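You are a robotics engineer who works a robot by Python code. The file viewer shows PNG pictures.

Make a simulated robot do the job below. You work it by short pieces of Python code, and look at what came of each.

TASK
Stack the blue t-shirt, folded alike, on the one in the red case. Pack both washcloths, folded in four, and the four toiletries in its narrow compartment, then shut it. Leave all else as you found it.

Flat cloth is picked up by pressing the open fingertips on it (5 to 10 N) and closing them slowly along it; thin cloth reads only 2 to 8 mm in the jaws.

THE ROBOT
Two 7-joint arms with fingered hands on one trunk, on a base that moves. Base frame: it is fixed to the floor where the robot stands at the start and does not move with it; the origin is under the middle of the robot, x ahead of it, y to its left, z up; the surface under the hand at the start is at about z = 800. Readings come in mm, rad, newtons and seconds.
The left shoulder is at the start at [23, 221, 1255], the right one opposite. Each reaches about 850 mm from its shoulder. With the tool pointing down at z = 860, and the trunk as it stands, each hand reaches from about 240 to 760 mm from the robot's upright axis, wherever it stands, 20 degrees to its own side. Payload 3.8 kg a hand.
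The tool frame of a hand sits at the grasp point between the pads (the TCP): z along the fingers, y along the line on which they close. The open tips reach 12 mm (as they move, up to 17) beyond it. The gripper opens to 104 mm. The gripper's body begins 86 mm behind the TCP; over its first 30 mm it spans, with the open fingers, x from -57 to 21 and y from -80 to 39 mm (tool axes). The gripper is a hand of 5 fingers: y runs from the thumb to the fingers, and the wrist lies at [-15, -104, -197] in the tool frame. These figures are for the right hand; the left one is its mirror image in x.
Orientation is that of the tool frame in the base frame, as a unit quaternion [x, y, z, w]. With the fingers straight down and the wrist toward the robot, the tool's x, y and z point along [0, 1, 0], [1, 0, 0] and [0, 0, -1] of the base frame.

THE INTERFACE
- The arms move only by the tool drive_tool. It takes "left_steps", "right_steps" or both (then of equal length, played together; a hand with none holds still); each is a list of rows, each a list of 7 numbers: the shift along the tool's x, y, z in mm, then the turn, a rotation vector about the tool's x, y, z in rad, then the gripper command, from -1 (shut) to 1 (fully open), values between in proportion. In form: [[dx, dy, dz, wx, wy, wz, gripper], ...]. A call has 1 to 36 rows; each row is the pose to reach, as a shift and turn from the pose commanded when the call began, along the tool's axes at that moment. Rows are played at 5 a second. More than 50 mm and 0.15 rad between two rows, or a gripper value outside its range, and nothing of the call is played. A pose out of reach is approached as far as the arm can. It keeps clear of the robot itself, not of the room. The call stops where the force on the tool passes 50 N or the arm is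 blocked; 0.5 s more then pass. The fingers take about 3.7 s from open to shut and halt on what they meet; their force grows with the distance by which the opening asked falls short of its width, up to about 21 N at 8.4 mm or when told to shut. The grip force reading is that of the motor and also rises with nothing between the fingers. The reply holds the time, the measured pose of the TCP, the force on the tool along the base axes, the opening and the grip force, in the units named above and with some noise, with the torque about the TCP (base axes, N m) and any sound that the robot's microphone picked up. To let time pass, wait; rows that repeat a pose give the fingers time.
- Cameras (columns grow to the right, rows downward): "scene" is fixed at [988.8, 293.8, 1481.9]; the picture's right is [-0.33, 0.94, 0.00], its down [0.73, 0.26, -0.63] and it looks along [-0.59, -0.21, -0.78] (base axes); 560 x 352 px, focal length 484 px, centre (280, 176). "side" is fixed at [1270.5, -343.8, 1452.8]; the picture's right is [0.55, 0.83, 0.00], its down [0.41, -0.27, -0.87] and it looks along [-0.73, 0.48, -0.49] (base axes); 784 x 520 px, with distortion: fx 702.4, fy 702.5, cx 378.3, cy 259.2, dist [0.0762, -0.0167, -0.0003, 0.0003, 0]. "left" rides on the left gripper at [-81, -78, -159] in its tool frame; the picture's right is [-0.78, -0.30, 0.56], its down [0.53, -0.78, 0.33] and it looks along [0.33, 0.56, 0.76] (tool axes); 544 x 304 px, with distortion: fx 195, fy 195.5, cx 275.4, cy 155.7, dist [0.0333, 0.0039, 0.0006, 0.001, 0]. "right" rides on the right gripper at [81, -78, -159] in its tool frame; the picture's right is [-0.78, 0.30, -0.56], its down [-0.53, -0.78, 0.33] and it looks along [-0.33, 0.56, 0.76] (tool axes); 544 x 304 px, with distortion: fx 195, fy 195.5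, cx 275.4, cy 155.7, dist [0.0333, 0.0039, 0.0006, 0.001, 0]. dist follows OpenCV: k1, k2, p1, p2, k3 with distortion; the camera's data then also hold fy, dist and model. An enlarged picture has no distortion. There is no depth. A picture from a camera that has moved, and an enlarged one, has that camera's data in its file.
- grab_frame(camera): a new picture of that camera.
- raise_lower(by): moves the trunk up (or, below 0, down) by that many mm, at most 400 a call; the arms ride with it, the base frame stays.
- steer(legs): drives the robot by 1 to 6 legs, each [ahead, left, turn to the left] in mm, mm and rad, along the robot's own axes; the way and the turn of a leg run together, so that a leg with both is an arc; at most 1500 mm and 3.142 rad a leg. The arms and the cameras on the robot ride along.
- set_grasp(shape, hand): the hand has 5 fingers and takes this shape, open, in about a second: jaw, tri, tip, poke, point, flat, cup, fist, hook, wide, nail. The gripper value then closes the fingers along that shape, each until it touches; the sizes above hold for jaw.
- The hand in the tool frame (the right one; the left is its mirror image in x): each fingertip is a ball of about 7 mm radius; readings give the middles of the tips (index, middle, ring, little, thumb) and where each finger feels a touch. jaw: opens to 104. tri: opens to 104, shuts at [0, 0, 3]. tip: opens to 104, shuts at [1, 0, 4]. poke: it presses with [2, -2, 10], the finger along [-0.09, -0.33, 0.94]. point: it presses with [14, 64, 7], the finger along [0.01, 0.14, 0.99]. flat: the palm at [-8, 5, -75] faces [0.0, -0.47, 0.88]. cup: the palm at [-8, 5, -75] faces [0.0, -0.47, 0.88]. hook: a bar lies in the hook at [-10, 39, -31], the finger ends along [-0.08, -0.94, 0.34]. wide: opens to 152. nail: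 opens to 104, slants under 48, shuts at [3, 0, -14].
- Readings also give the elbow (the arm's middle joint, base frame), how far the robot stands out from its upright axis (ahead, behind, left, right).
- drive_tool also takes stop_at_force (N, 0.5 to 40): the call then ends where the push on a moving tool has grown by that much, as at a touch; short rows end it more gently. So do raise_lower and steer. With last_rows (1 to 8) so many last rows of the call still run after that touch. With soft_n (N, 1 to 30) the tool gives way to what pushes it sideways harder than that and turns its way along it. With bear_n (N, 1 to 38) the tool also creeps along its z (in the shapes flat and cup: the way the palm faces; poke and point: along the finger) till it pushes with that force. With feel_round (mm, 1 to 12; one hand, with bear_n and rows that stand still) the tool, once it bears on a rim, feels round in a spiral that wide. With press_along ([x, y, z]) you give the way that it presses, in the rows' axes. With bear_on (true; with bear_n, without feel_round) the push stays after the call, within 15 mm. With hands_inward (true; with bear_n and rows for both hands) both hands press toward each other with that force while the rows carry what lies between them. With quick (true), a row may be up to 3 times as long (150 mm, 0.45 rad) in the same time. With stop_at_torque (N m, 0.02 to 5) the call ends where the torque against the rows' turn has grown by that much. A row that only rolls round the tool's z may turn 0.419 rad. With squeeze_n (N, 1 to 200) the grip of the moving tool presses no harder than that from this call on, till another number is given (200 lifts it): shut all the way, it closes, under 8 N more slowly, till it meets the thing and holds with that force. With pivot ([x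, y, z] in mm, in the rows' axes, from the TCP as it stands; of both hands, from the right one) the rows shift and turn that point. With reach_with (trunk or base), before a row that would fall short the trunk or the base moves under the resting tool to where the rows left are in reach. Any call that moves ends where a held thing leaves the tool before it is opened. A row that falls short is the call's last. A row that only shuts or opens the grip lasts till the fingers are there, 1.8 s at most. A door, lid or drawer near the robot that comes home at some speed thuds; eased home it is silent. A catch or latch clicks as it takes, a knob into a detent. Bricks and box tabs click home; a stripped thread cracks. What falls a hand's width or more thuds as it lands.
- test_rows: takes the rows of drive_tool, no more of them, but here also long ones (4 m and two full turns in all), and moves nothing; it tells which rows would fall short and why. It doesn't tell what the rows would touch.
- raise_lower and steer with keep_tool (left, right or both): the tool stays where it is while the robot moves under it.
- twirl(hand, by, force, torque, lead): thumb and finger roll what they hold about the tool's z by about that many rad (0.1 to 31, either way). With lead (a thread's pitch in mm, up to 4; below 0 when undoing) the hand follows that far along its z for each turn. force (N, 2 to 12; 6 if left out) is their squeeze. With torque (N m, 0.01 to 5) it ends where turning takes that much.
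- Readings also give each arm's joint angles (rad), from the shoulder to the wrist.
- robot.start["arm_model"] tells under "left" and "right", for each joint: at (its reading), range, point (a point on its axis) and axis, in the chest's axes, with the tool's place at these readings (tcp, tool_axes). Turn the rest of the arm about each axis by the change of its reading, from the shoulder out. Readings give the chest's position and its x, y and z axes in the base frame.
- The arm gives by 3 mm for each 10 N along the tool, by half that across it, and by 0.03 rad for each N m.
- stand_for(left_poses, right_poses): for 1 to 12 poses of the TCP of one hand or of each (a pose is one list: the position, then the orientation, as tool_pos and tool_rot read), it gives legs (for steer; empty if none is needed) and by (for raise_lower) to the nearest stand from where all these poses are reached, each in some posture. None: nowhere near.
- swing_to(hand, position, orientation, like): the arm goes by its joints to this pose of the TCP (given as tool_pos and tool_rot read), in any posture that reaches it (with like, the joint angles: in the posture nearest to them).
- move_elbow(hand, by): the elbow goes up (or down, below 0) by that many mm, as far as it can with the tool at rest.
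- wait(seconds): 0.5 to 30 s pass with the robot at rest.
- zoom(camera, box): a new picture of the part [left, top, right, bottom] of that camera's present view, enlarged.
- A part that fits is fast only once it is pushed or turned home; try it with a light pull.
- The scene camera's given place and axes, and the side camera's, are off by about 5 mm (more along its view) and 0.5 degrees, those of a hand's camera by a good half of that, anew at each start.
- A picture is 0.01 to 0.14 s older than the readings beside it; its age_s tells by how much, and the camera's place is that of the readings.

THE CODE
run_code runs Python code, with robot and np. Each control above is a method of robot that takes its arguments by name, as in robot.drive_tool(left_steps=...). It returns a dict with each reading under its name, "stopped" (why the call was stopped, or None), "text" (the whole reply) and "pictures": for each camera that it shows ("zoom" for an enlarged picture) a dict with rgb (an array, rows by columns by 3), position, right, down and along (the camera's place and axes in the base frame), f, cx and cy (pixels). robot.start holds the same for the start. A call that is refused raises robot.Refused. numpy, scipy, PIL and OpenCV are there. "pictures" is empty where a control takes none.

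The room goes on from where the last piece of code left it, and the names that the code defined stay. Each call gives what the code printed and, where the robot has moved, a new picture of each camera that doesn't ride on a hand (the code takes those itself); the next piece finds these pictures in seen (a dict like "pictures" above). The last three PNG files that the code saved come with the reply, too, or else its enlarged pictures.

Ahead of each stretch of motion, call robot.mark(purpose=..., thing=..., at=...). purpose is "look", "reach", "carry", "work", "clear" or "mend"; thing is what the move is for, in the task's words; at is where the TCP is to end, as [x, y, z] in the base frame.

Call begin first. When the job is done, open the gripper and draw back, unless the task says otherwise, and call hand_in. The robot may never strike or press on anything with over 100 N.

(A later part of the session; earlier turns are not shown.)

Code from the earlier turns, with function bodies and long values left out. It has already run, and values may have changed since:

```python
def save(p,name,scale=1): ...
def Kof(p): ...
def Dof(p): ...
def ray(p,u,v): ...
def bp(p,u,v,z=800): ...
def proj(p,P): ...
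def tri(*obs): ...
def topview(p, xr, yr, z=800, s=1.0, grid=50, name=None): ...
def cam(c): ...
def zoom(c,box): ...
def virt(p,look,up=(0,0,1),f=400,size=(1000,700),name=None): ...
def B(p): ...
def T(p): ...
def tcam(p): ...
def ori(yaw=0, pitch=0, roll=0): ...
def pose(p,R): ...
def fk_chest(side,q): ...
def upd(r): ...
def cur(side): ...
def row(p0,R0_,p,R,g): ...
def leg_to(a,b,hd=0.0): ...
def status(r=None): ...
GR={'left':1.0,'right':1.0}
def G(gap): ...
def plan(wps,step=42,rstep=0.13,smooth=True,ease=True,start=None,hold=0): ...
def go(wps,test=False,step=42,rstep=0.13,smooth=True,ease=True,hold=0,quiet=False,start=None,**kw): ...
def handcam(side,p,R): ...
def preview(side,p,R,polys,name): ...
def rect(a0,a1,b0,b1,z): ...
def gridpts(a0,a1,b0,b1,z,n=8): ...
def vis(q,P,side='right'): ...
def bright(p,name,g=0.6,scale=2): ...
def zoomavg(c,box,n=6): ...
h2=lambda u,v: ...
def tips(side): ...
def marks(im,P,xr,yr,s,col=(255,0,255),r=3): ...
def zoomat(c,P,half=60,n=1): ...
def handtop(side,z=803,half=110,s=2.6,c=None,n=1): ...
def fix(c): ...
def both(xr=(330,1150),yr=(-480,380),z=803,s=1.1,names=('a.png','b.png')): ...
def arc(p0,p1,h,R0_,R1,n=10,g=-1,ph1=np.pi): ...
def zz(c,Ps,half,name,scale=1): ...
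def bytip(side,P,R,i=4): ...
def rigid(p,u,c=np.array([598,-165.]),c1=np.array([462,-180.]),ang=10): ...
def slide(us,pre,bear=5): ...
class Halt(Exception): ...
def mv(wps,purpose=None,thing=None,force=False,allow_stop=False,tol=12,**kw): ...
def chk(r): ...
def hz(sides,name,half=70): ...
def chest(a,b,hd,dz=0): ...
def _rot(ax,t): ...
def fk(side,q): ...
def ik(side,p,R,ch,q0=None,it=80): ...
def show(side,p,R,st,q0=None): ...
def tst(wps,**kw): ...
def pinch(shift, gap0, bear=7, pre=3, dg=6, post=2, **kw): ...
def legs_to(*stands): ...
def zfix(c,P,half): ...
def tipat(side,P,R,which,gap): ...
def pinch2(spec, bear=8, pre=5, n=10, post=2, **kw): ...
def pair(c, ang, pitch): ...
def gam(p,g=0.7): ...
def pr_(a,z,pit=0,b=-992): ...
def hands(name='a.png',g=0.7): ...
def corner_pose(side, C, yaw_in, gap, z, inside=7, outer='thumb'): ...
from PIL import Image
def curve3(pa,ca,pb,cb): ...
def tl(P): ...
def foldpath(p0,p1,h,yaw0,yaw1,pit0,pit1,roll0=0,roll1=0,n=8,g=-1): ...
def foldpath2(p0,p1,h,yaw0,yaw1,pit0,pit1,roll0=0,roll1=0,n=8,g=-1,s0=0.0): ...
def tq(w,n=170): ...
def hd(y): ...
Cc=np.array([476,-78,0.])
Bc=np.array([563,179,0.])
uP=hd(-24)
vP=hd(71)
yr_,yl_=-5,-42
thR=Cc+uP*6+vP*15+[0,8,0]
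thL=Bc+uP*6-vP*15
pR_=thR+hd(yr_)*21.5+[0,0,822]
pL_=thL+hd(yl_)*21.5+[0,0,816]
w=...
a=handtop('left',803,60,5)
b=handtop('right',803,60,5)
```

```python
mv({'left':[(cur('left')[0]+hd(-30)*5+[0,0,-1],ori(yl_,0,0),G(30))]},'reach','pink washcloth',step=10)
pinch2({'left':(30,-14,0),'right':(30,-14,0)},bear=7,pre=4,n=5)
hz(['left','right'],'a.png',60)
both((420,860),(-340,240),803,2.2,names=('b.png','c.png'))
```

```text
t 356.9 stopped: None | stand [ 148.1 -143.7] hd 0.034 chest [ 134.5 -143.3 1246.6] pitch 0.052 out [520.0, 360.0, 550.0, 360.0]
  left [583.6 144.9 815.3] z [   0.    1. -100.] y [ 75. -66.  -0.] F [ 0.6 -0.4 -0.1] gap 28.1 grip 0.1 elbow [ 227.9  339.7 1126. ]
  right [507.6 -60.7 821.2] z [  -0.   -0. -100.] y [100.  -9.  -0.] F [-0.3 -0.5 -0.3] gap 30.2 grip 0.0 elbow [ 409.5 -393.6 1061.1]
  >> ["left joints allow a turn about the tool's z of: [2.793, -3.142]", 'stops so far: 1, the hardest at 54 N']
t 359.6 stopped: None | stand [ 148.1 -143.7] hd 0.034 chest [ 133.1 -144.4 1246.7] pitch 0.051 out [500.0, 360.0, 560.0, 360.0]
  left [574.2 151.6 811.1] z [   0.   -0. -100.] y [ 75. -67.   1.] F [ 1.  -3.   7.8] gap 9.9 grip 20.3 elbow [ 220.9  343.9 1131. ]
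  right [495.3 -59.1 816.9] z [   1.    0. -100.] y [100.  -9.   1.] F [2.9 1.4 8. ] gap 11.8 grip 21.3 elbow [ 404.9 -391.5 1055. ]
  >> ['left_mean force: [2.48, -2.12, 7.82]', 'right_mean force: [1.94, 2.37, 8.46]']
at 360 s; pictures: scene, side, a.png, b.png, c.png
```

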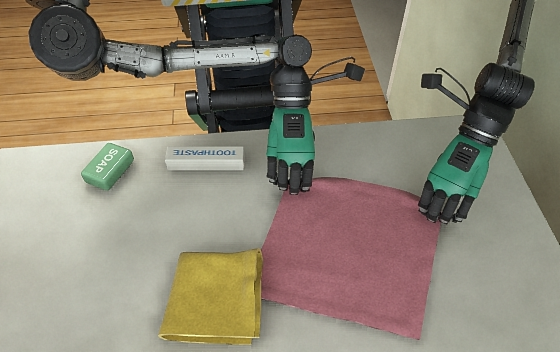

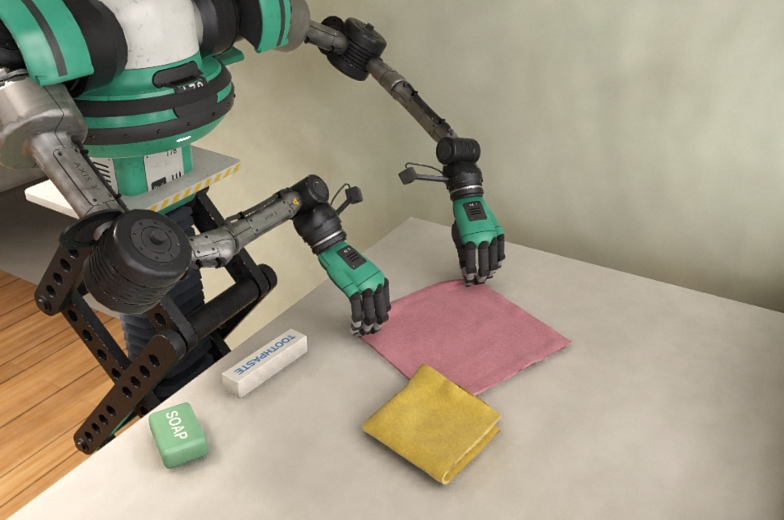

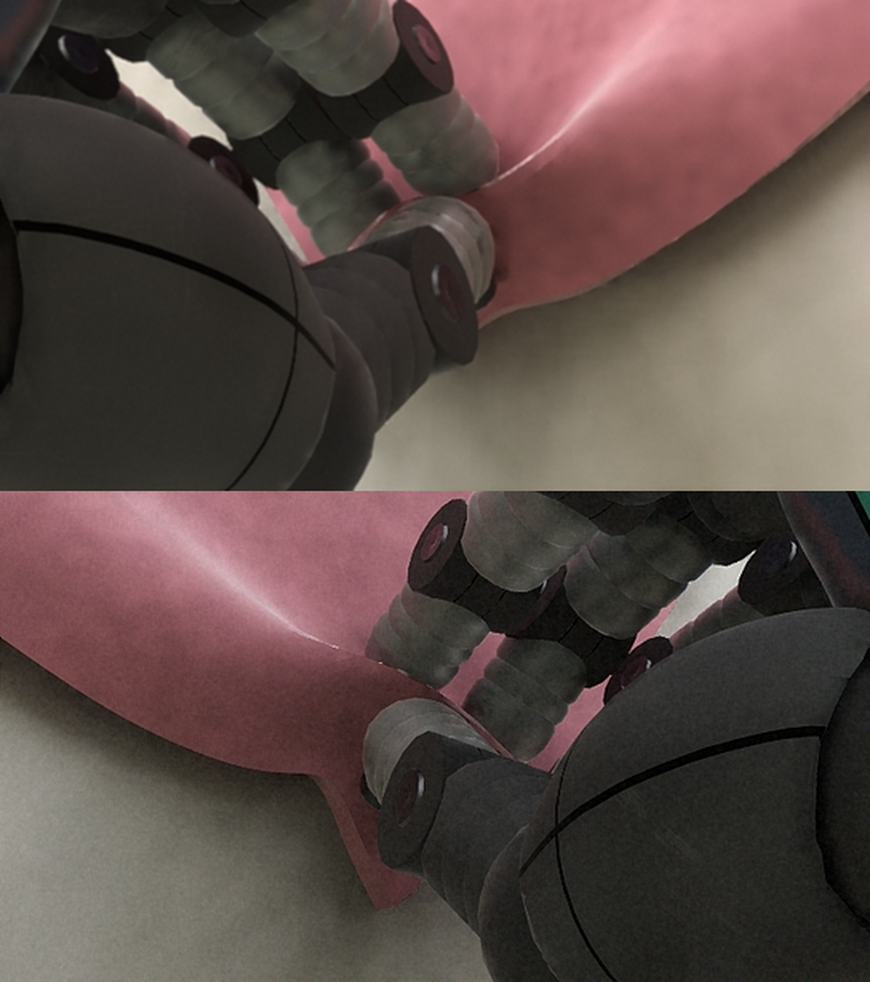

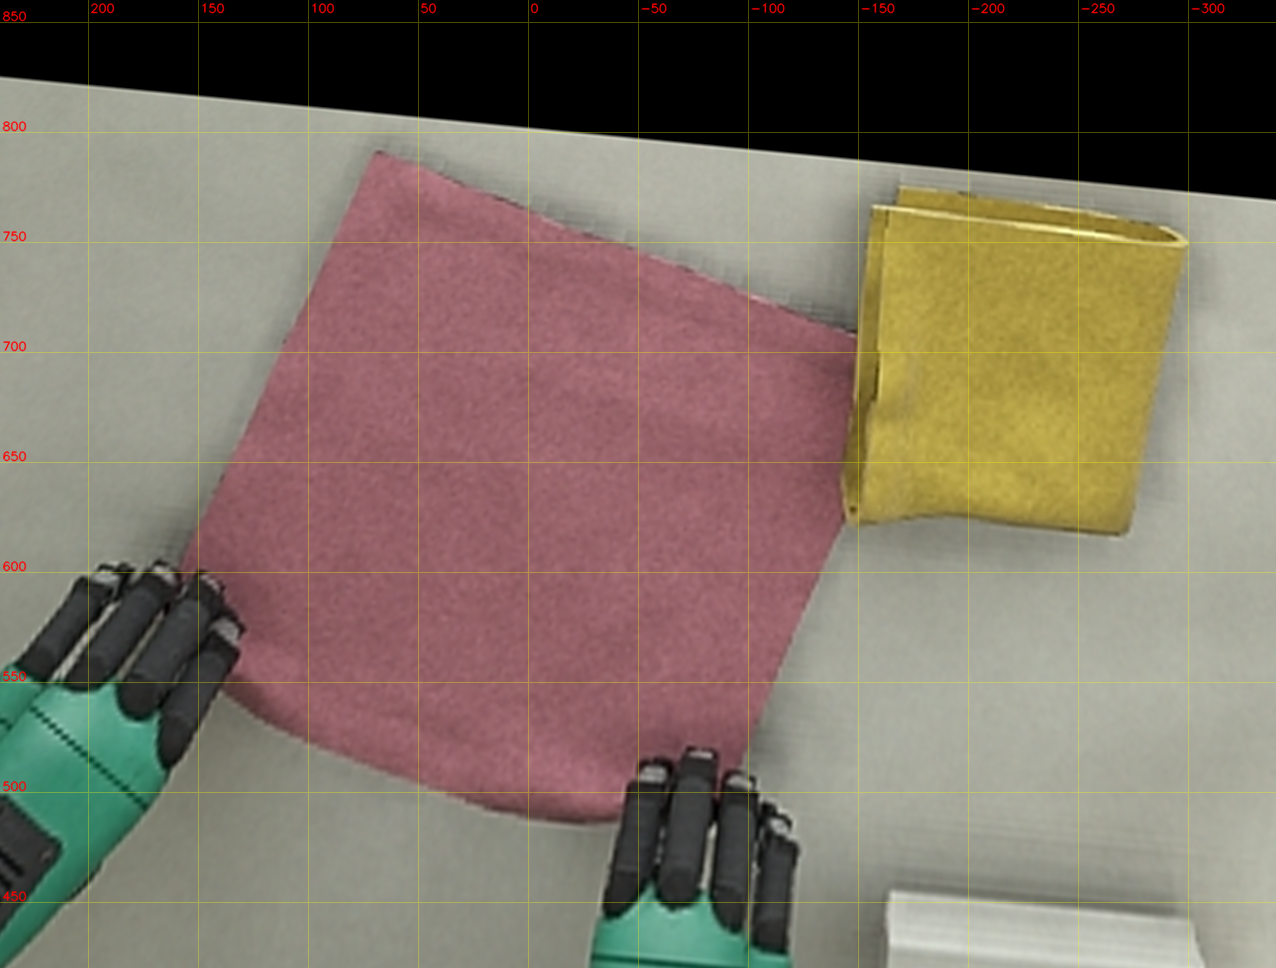

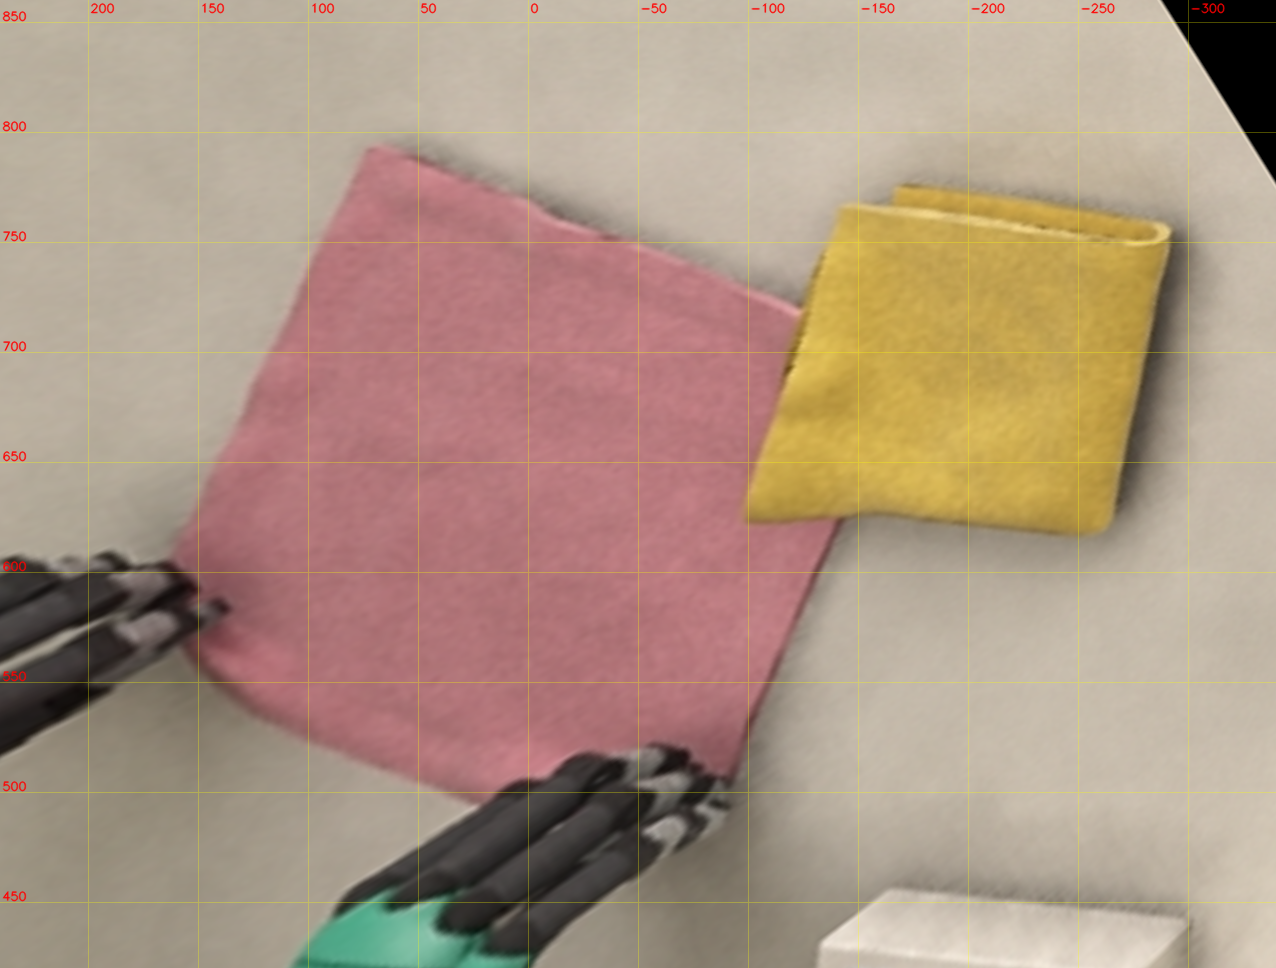

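```python
pl,_=cur('left'); pr,_=cur('right'); uP=hd(-24)
pl1=pl+uP*200; pl1[2]=842; pr1=pr+uP*200+hd(66)*2; pr1[2]=860
w={'left':foldpath2(pl+[0,0,4],pl1,78,-42,-40,0,-22,0,0,n=10),'right':foldpath2(pr+[0,0,4],pr1,72,-5,-8,0,-22,0,-6,n=10)}
print(tq(w,400), pl1,pr1)
```

```text
8 rows; every row is in reach [756.9  70.3 842. ] [ 678.8 -138.6  860. ]
at 360 s; pictures: scene, side
```

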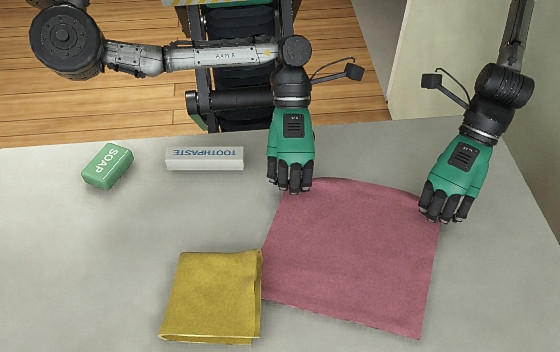

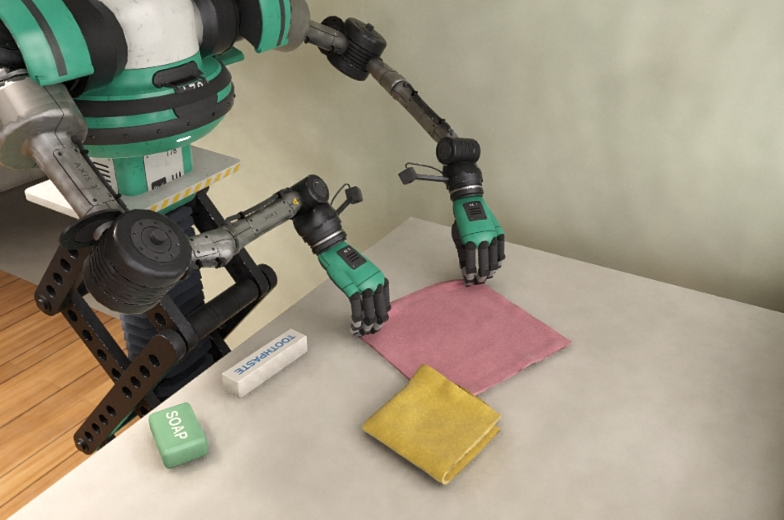

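```python
mv(w,'work','pink washcloth',step=22,allow_stop=True)
both((500,860),(-320,200),806,2.5,names=('b.png','c.png'))
hz(['left','right'],'a.png',130)
```

```text
t 363.1 stopped: None | stand [ 148.1 -143.7] hd 0.034 chest [ 134.6 -143.1 1245.1] pitch 0.053 out [700.0, 360.0, 340.0, 360.0]
  left [756.   71.5 835.3] z [-29.  25. -92.] y [ 71. -59. -38.] F [ 0.2 -2.5 -0.1] gap 2.9 grip 20.8 elbow [ 429.9  135.8 1127.1]
  right [ 678.4 -138.7  854.7] z [-39.  -6. -92.] y [ 91. -13. -38.] F [ 0.5  1.8 -0.9] gap 4.6 grip 21.3 elbow [ 444.9 -376.9 1112.9]
  >> ["left joints allow a turn about the tool's z of: [0.0, -1.571]", "right joints allow a turn about the tool's z of: [0.698, -1.396]", 'stops so far: 1, the hardest at 54 N']
at 363 s; pictures: scene, side, b.png, c.png, a.png
```

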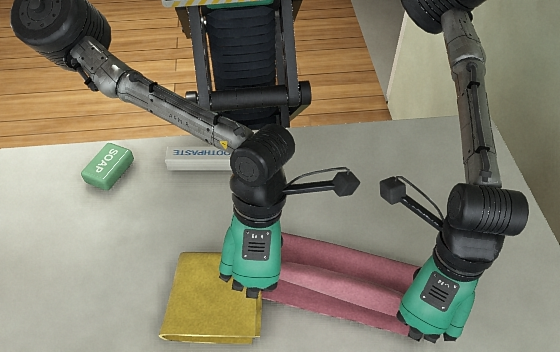

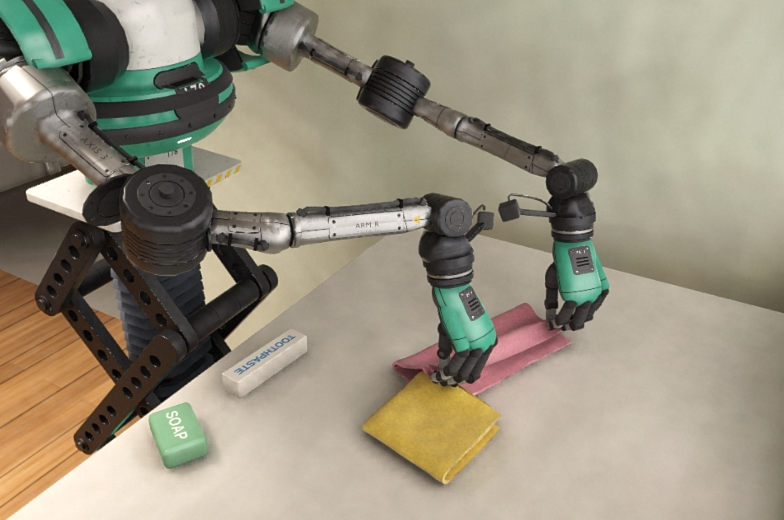

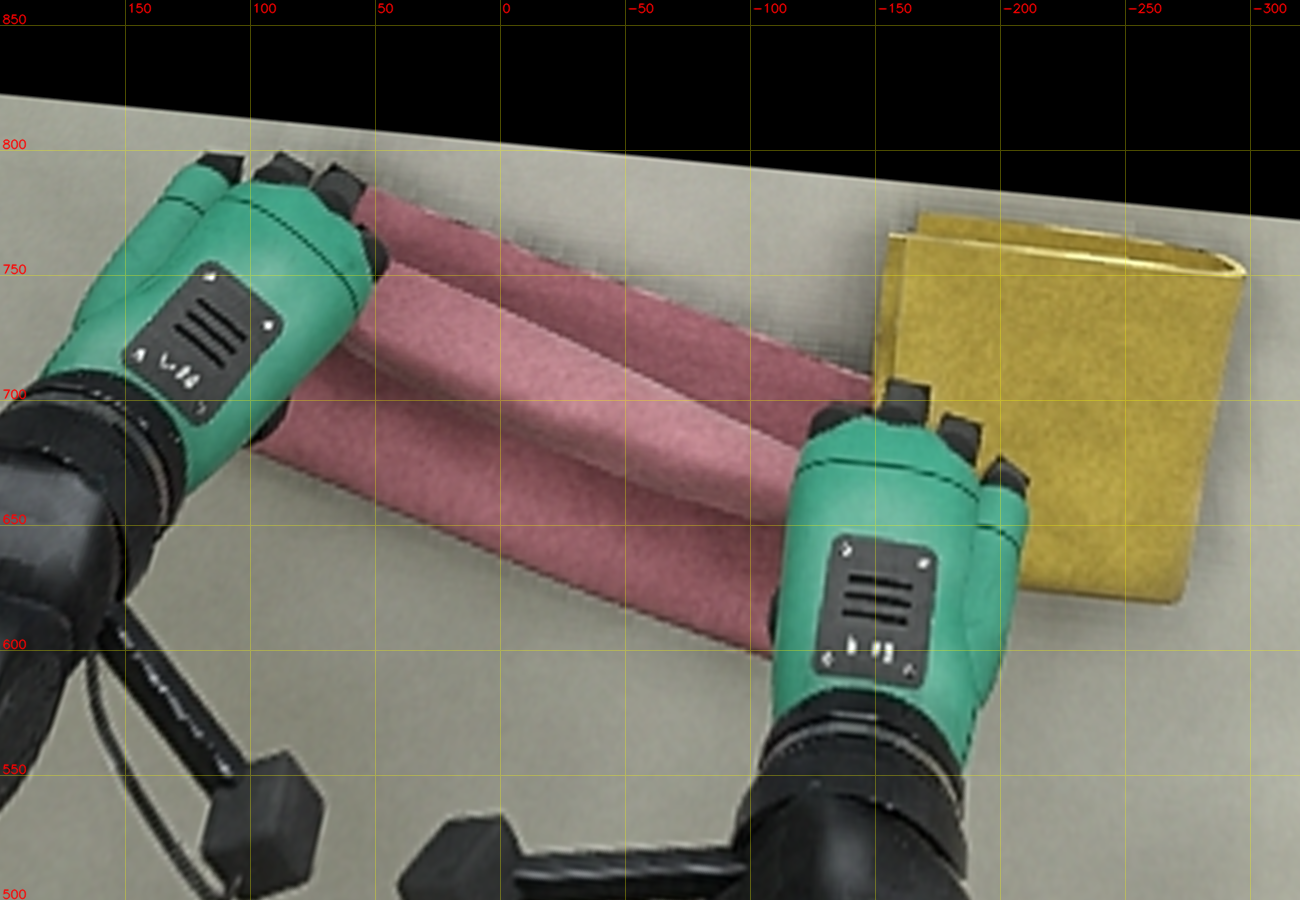

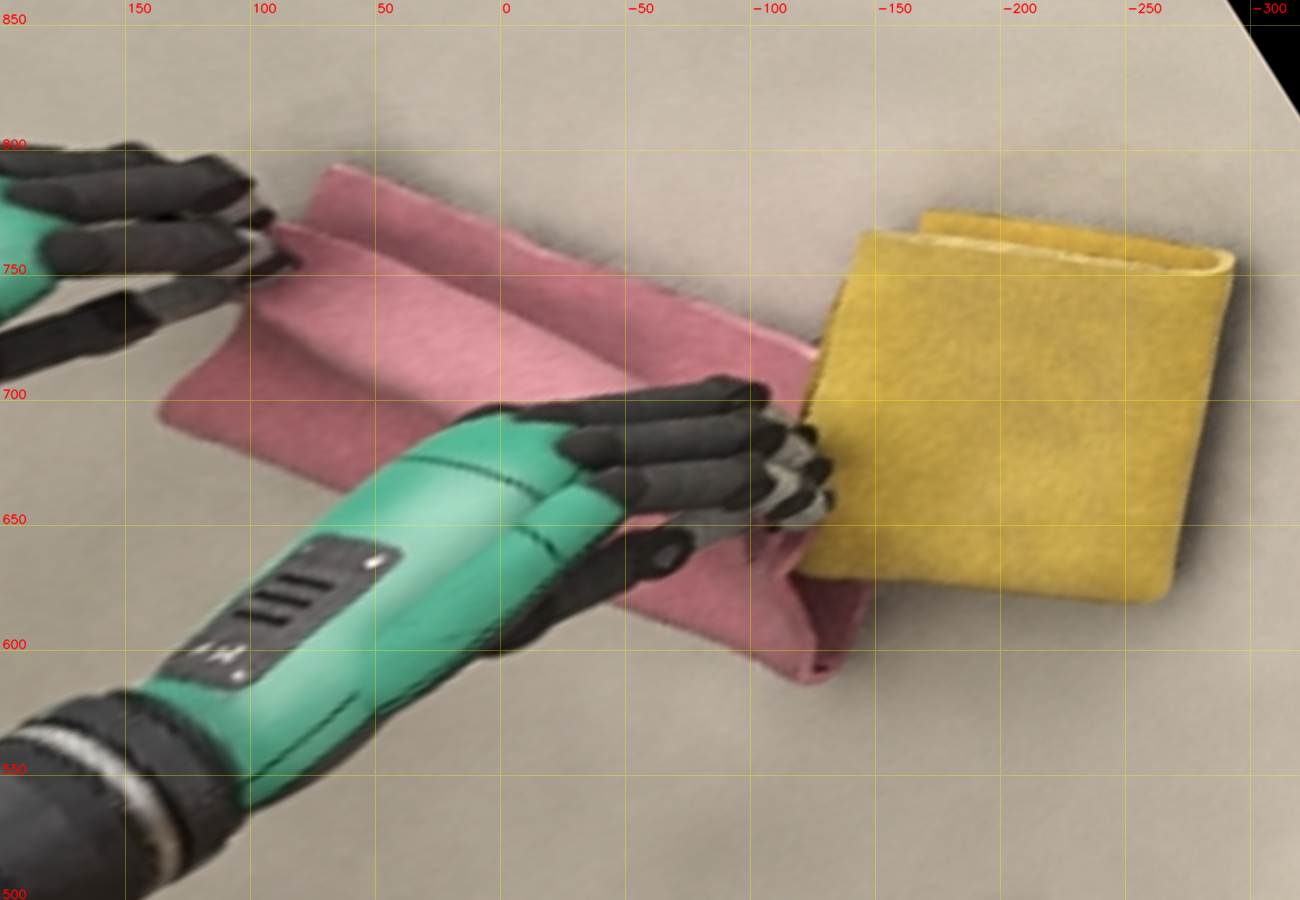

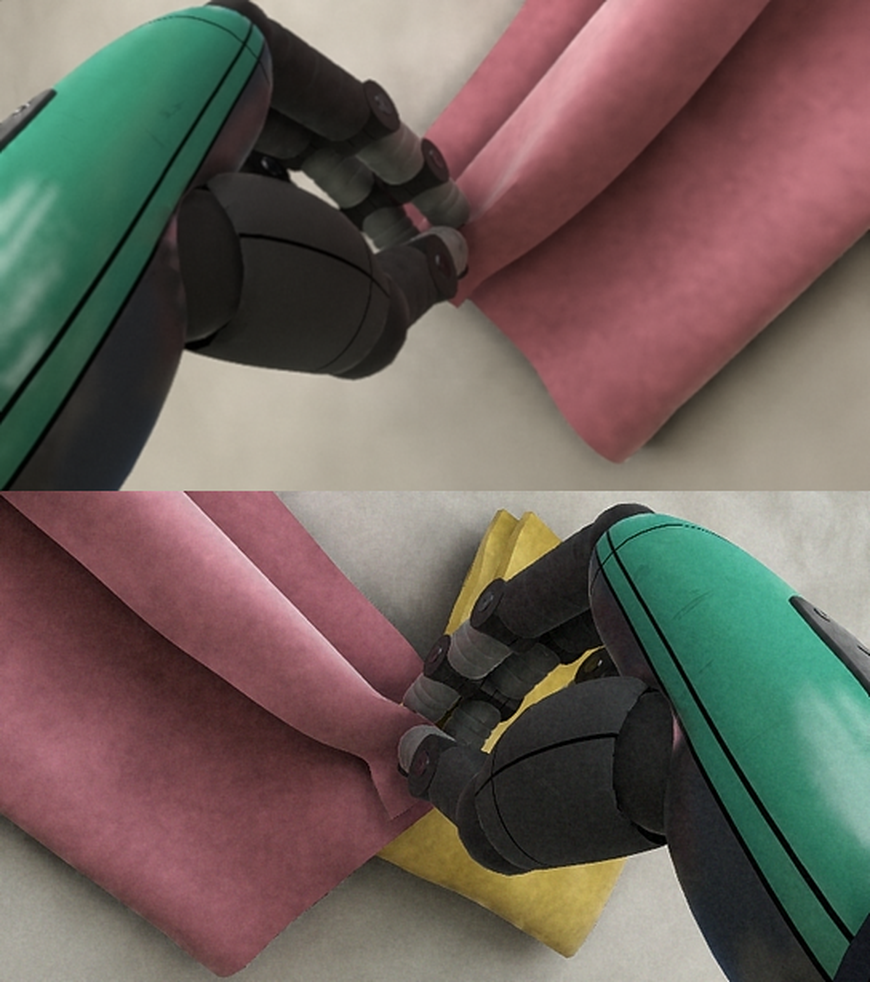

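```python
Image.fromarray(handtop('right',807,150,3.4,c=(680,-60))).save('a.png')
Image.fromarray(handtop('left',807,150,3.4,c=(720,20))).save('b.png')
zz('side',[(700,-40,820)],150,'c.png',scale=1.3)
```

```text
at 363 s; pictures: a.png, b.png, c.png
```

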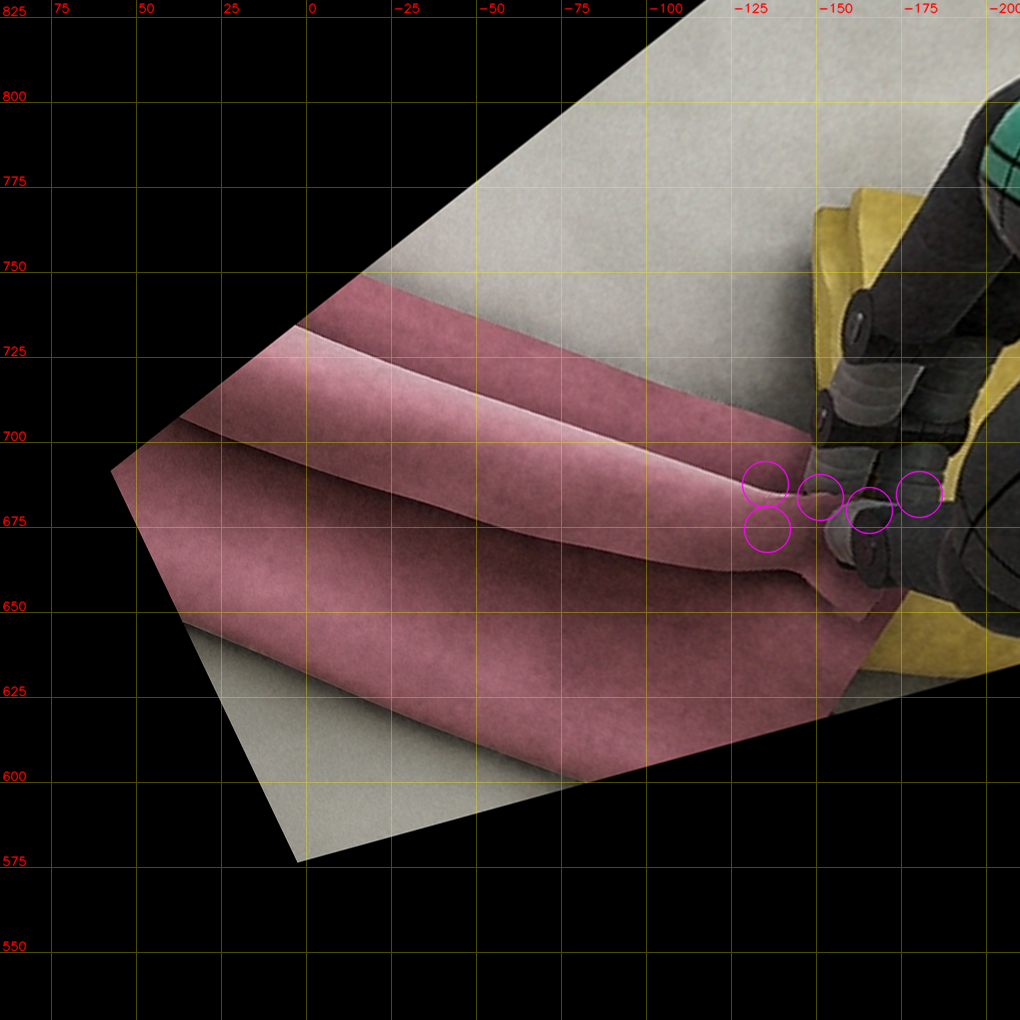

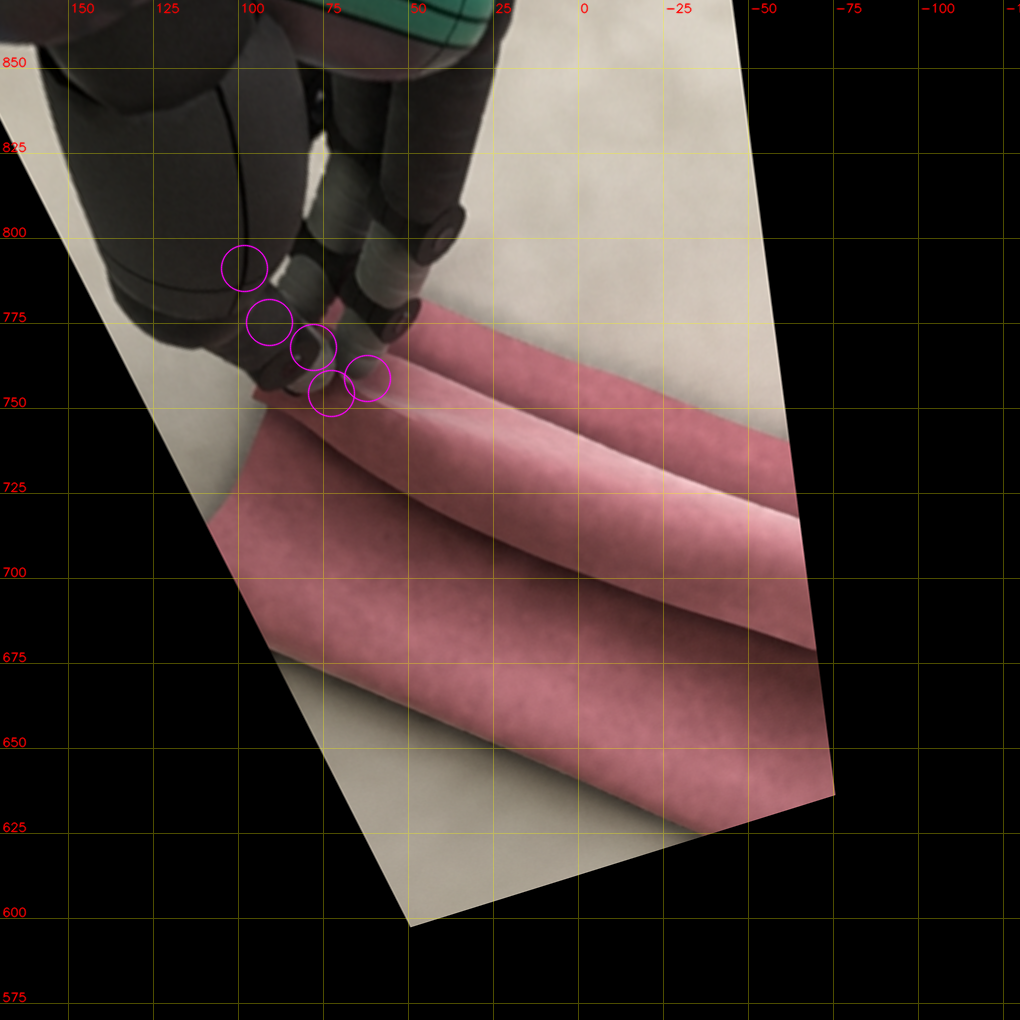

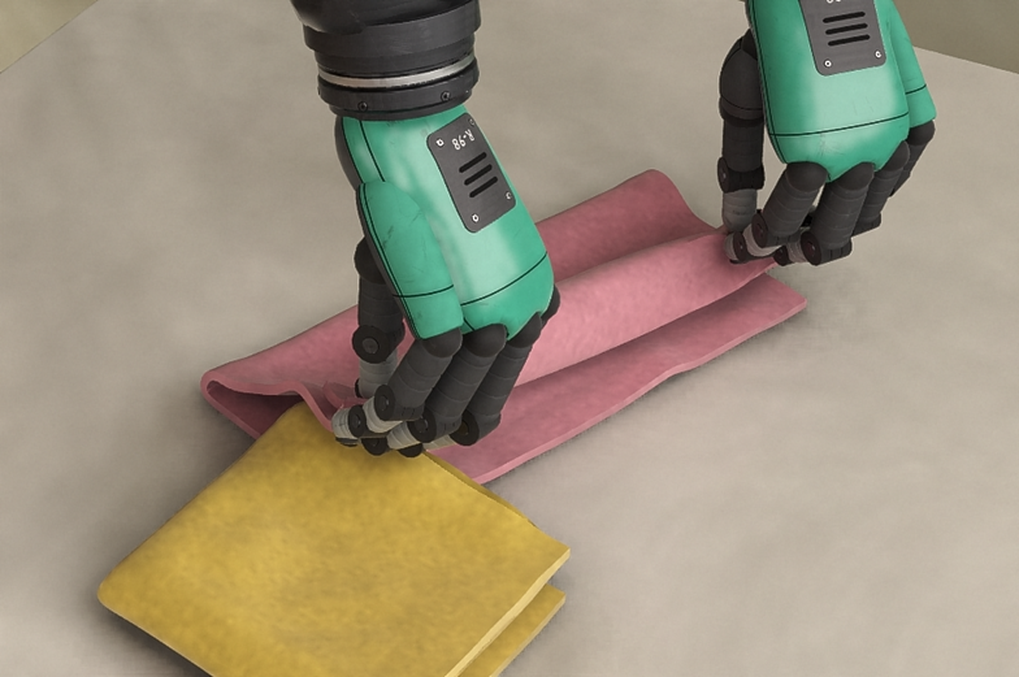

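```python
pl,Rl=cur('left'); pr,Rr=cur('right'); uP=hd(-22)
prof=[(-28,36,-18),(-70,52,-8),(-105,46,-4),(-66,44,-14),(-44,26,-22),(-30,6,-26)]
WL=[(pl+uP*du+[0,0,dz],ori(-40,pt,0),-1) for du,dz,pt in prof]
WR=[(pr+uP*du+hd(68)*3+[0,0,dz*0.6-2],ori(-8,pt,-6),-1) for du,dz,pt in prof]
w={'left':WL,'right':WR}; print(tq(w,300))
mv(w,'mend','pink washcloth',step=18,allow_stop=True)
both((500,860),(-320,200),806,2.5,names=('b.png','c.png'))
Image.fromarray(handtop('left',807,150,3.4,c=(700,20))).save('a.png')
```

```text
8 rows; every row is in reach
t 366.5 stopped: None | stand [ 148.1 -143.7] hd 0.034 chest [ 134.6 -143.2 1245.3] pitch 0.053 out [670.0, 360.0, 380.0, 360.0]
  left [727.9  83.4 841.5] z [-34.  28. -90.] y [ 69. -58. -44.] F [ 0.8 -1.8  0.3] gap 2.9 grip 21.2 elbow [ 415.5  168.9 1117. ]
  right [ 650.8 -124.3  855.7] z [-45.  -5. -89.] y [ 89. -12. -44.] F [ 0.3  0.9 -0.5] gap 4.6 grip 21.0 elbow [ 443.3 -375.1 1109. ]
  >> ["left joints allow a turn about the tool's z of: [0.175, -1.745]", "right joints allow a turn about the tool's z of: [0.873, -1.571]", 'stops so far: 1, the hardest at 54 N']
at 366 s; pictures: scene, side, b.png, c.png, a.png
```

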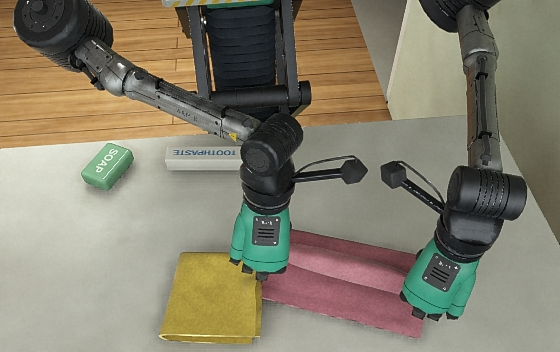

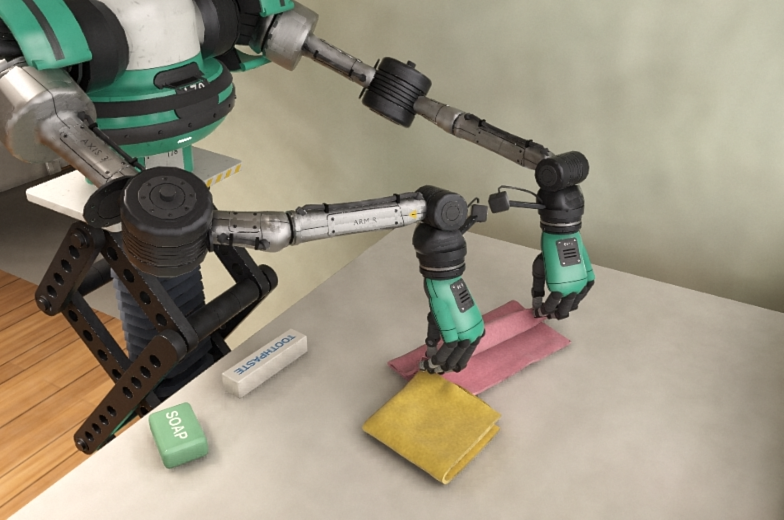

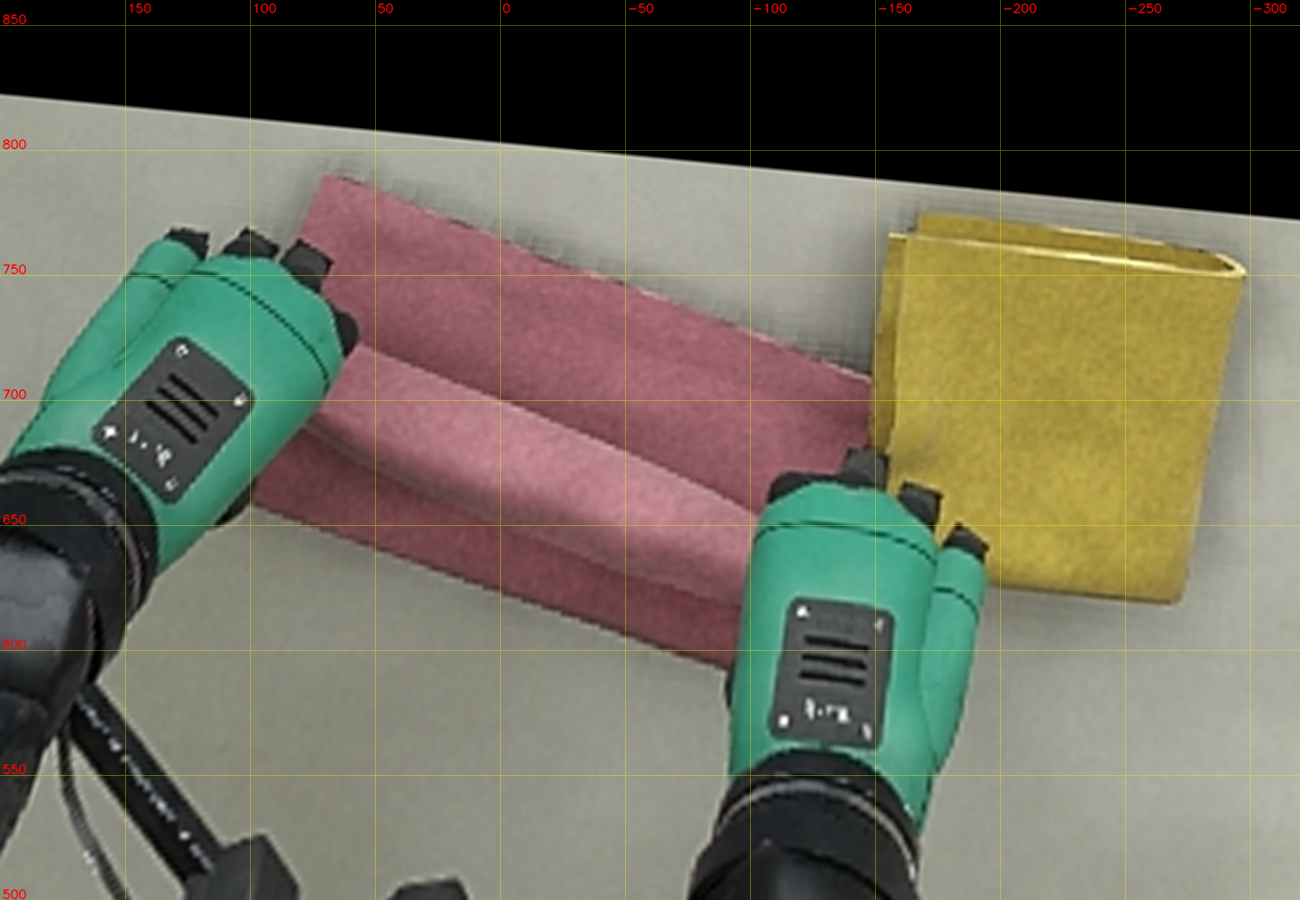

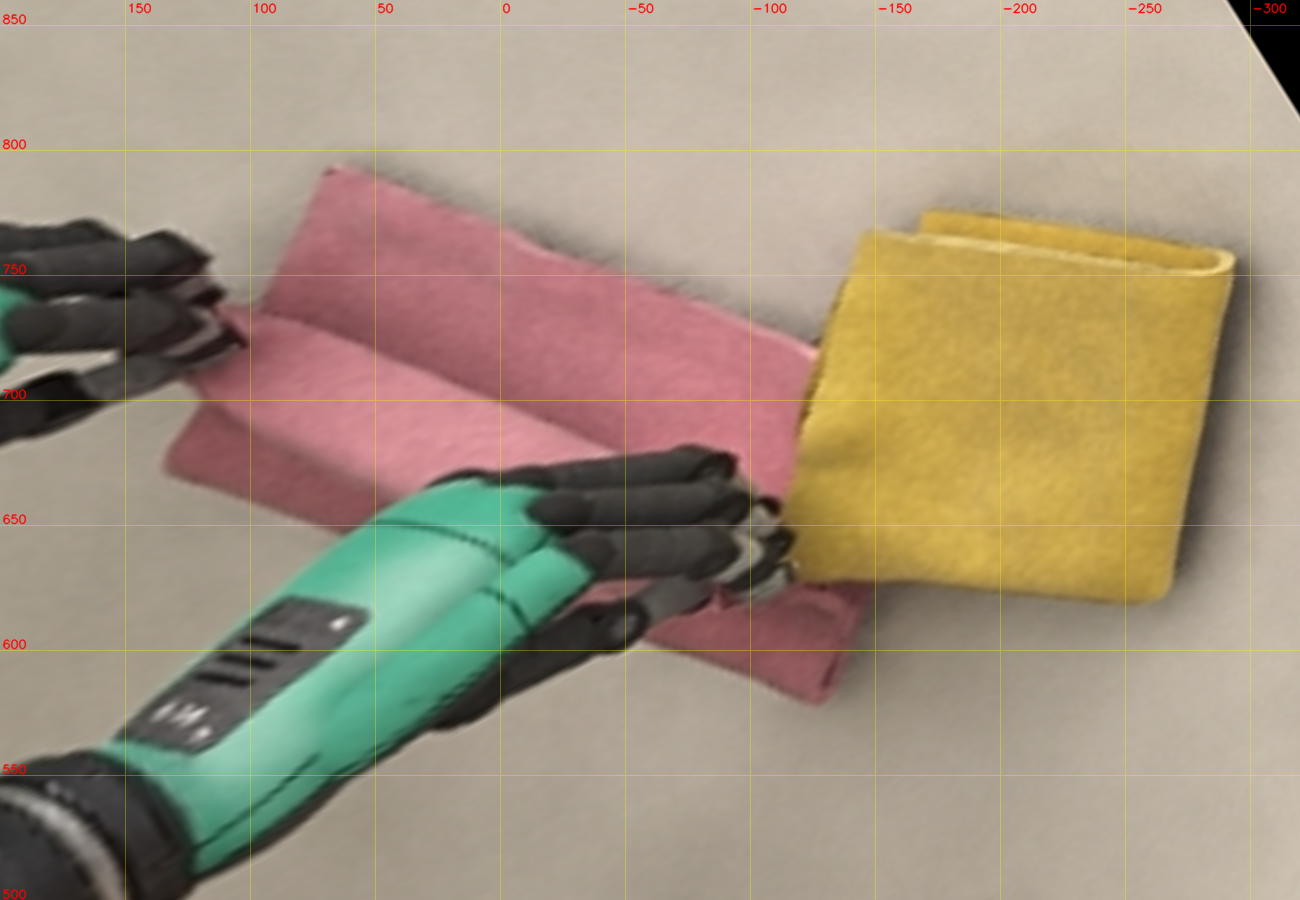

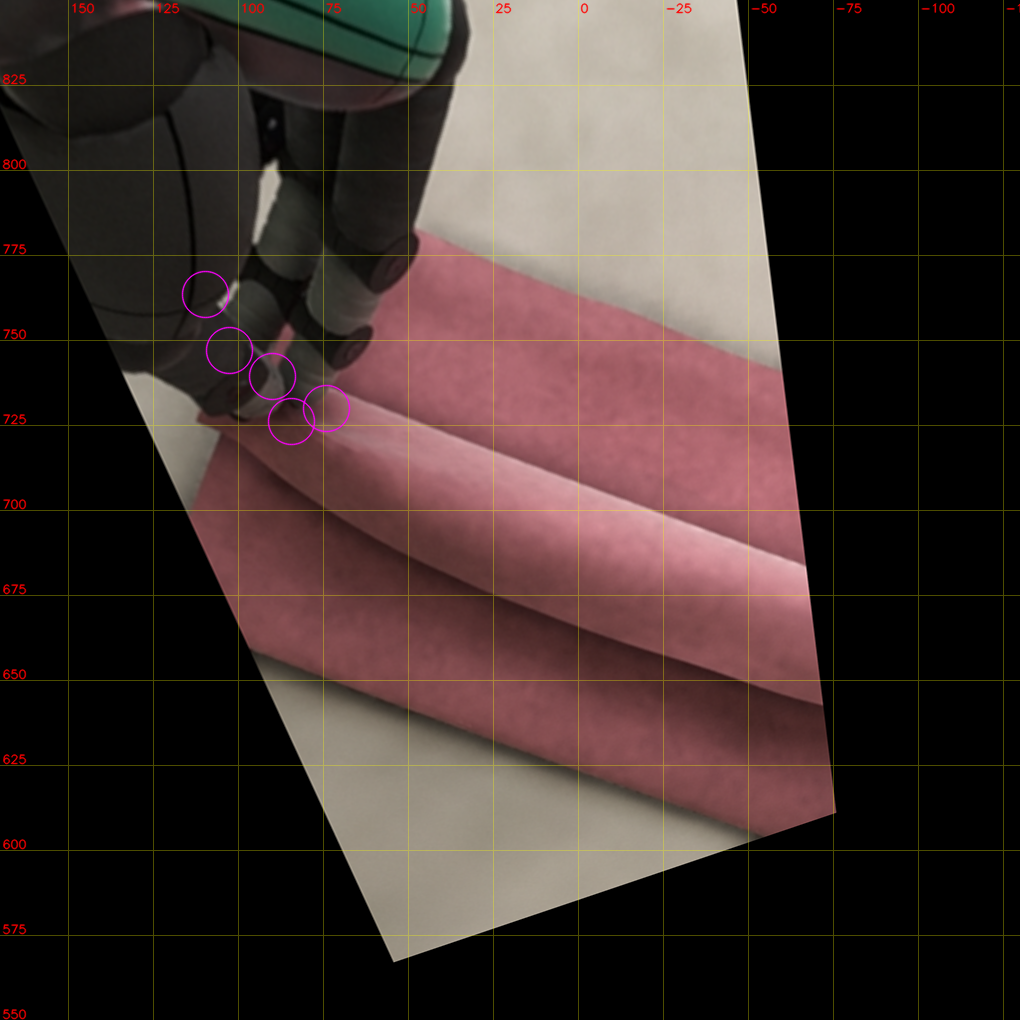

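```python
pl,Rl=cur('left'); pr,Rr=cur('right')
robot.mark(purpose='clear',thing='pink washcloth',at=list(map(float,B(pl+uP*90))))
r=robot.drive_tool(left_steps=[[0,0,0,0,0,0,G(30)]],right_steps=[[0,0,0,0,0,0,G(30)]]); GR['left']=GR['right']=G(30); upd(r)
zz('side',[(690,-30,820)],150,'a.png',scale=1.3)
WL=[(pl+uP*30+[0,0,0],ori(-40,-20,0),G(40)),(pl+uP*62+[0,0,2],ori(-42,-10,0),G(40))]
WR=[(pr+uP*30+hd(68)*4+[0,0,2],ori(-8,-20,-6),G(40)),(pr+uP*62+hd(68)*8+[0,0,2],ori(-8,-10,-6),G(40))]
w={'left':WL,'right':WR}; print(tq(w,300))
```

```text
4 rows; every row is in reach
at 368 s; pictures: scene, side, a.png
```

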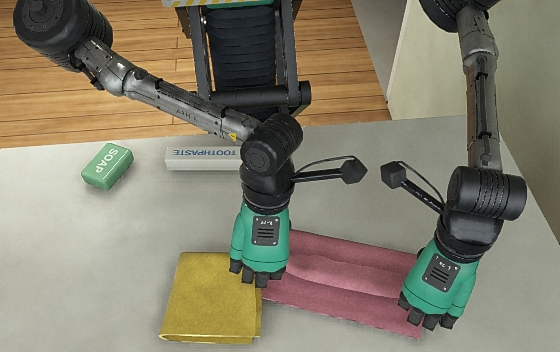

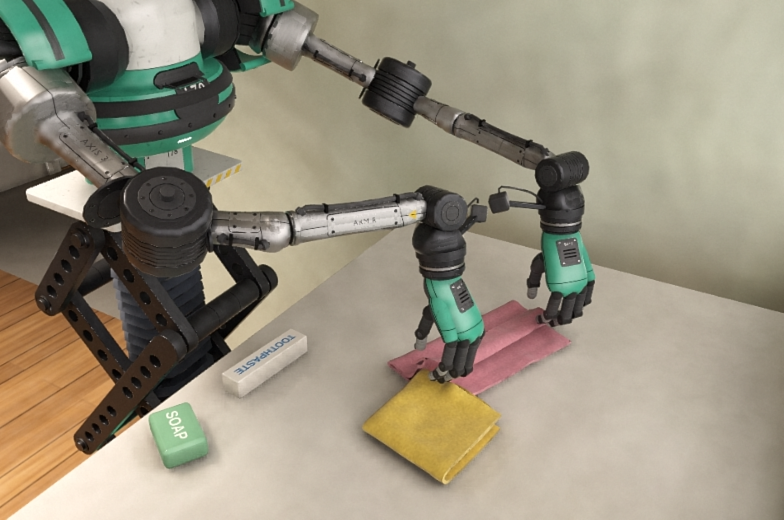

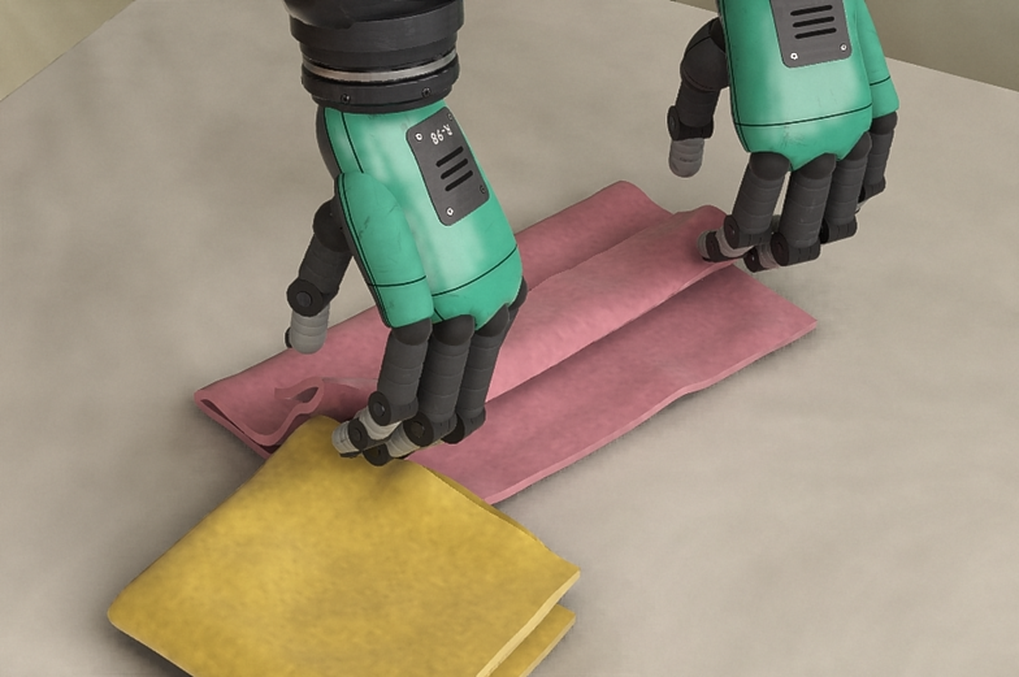

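```python
status()
import inspect
both((520,860),(-340,180),805,2)
hands('h.png')
zz('scene',[np.array([680,-40,810])],200,'z1.png',1)
```

```text
t 368.1 stopped: None | stand [ 148.1 -143.7] hd 0.034 chest [ 134.6 -143.3 1245.3] pitch 0.053 out [670.0, 360.0, 380.0, 360.0]
  left [728.3  83.6 841.4] z [-34.  28. -90.] y [ 69. -58. -44.] F [ 0.9 -0.1  0.1] gap 29.8 grip 0.0 elbow [ 415.5  168.9 1117. ]
  right [ 650.8 -124.8  855.5] z [-45.  -5. -89.] y [ 89. -12. -44.] F [ 0.  -0.1 -0.7] gap 30.8 grip 0.1 elbow [ 443.  -375.9 1109. ]
at 368 s; pictures: b.png, h.png, z1.png
```

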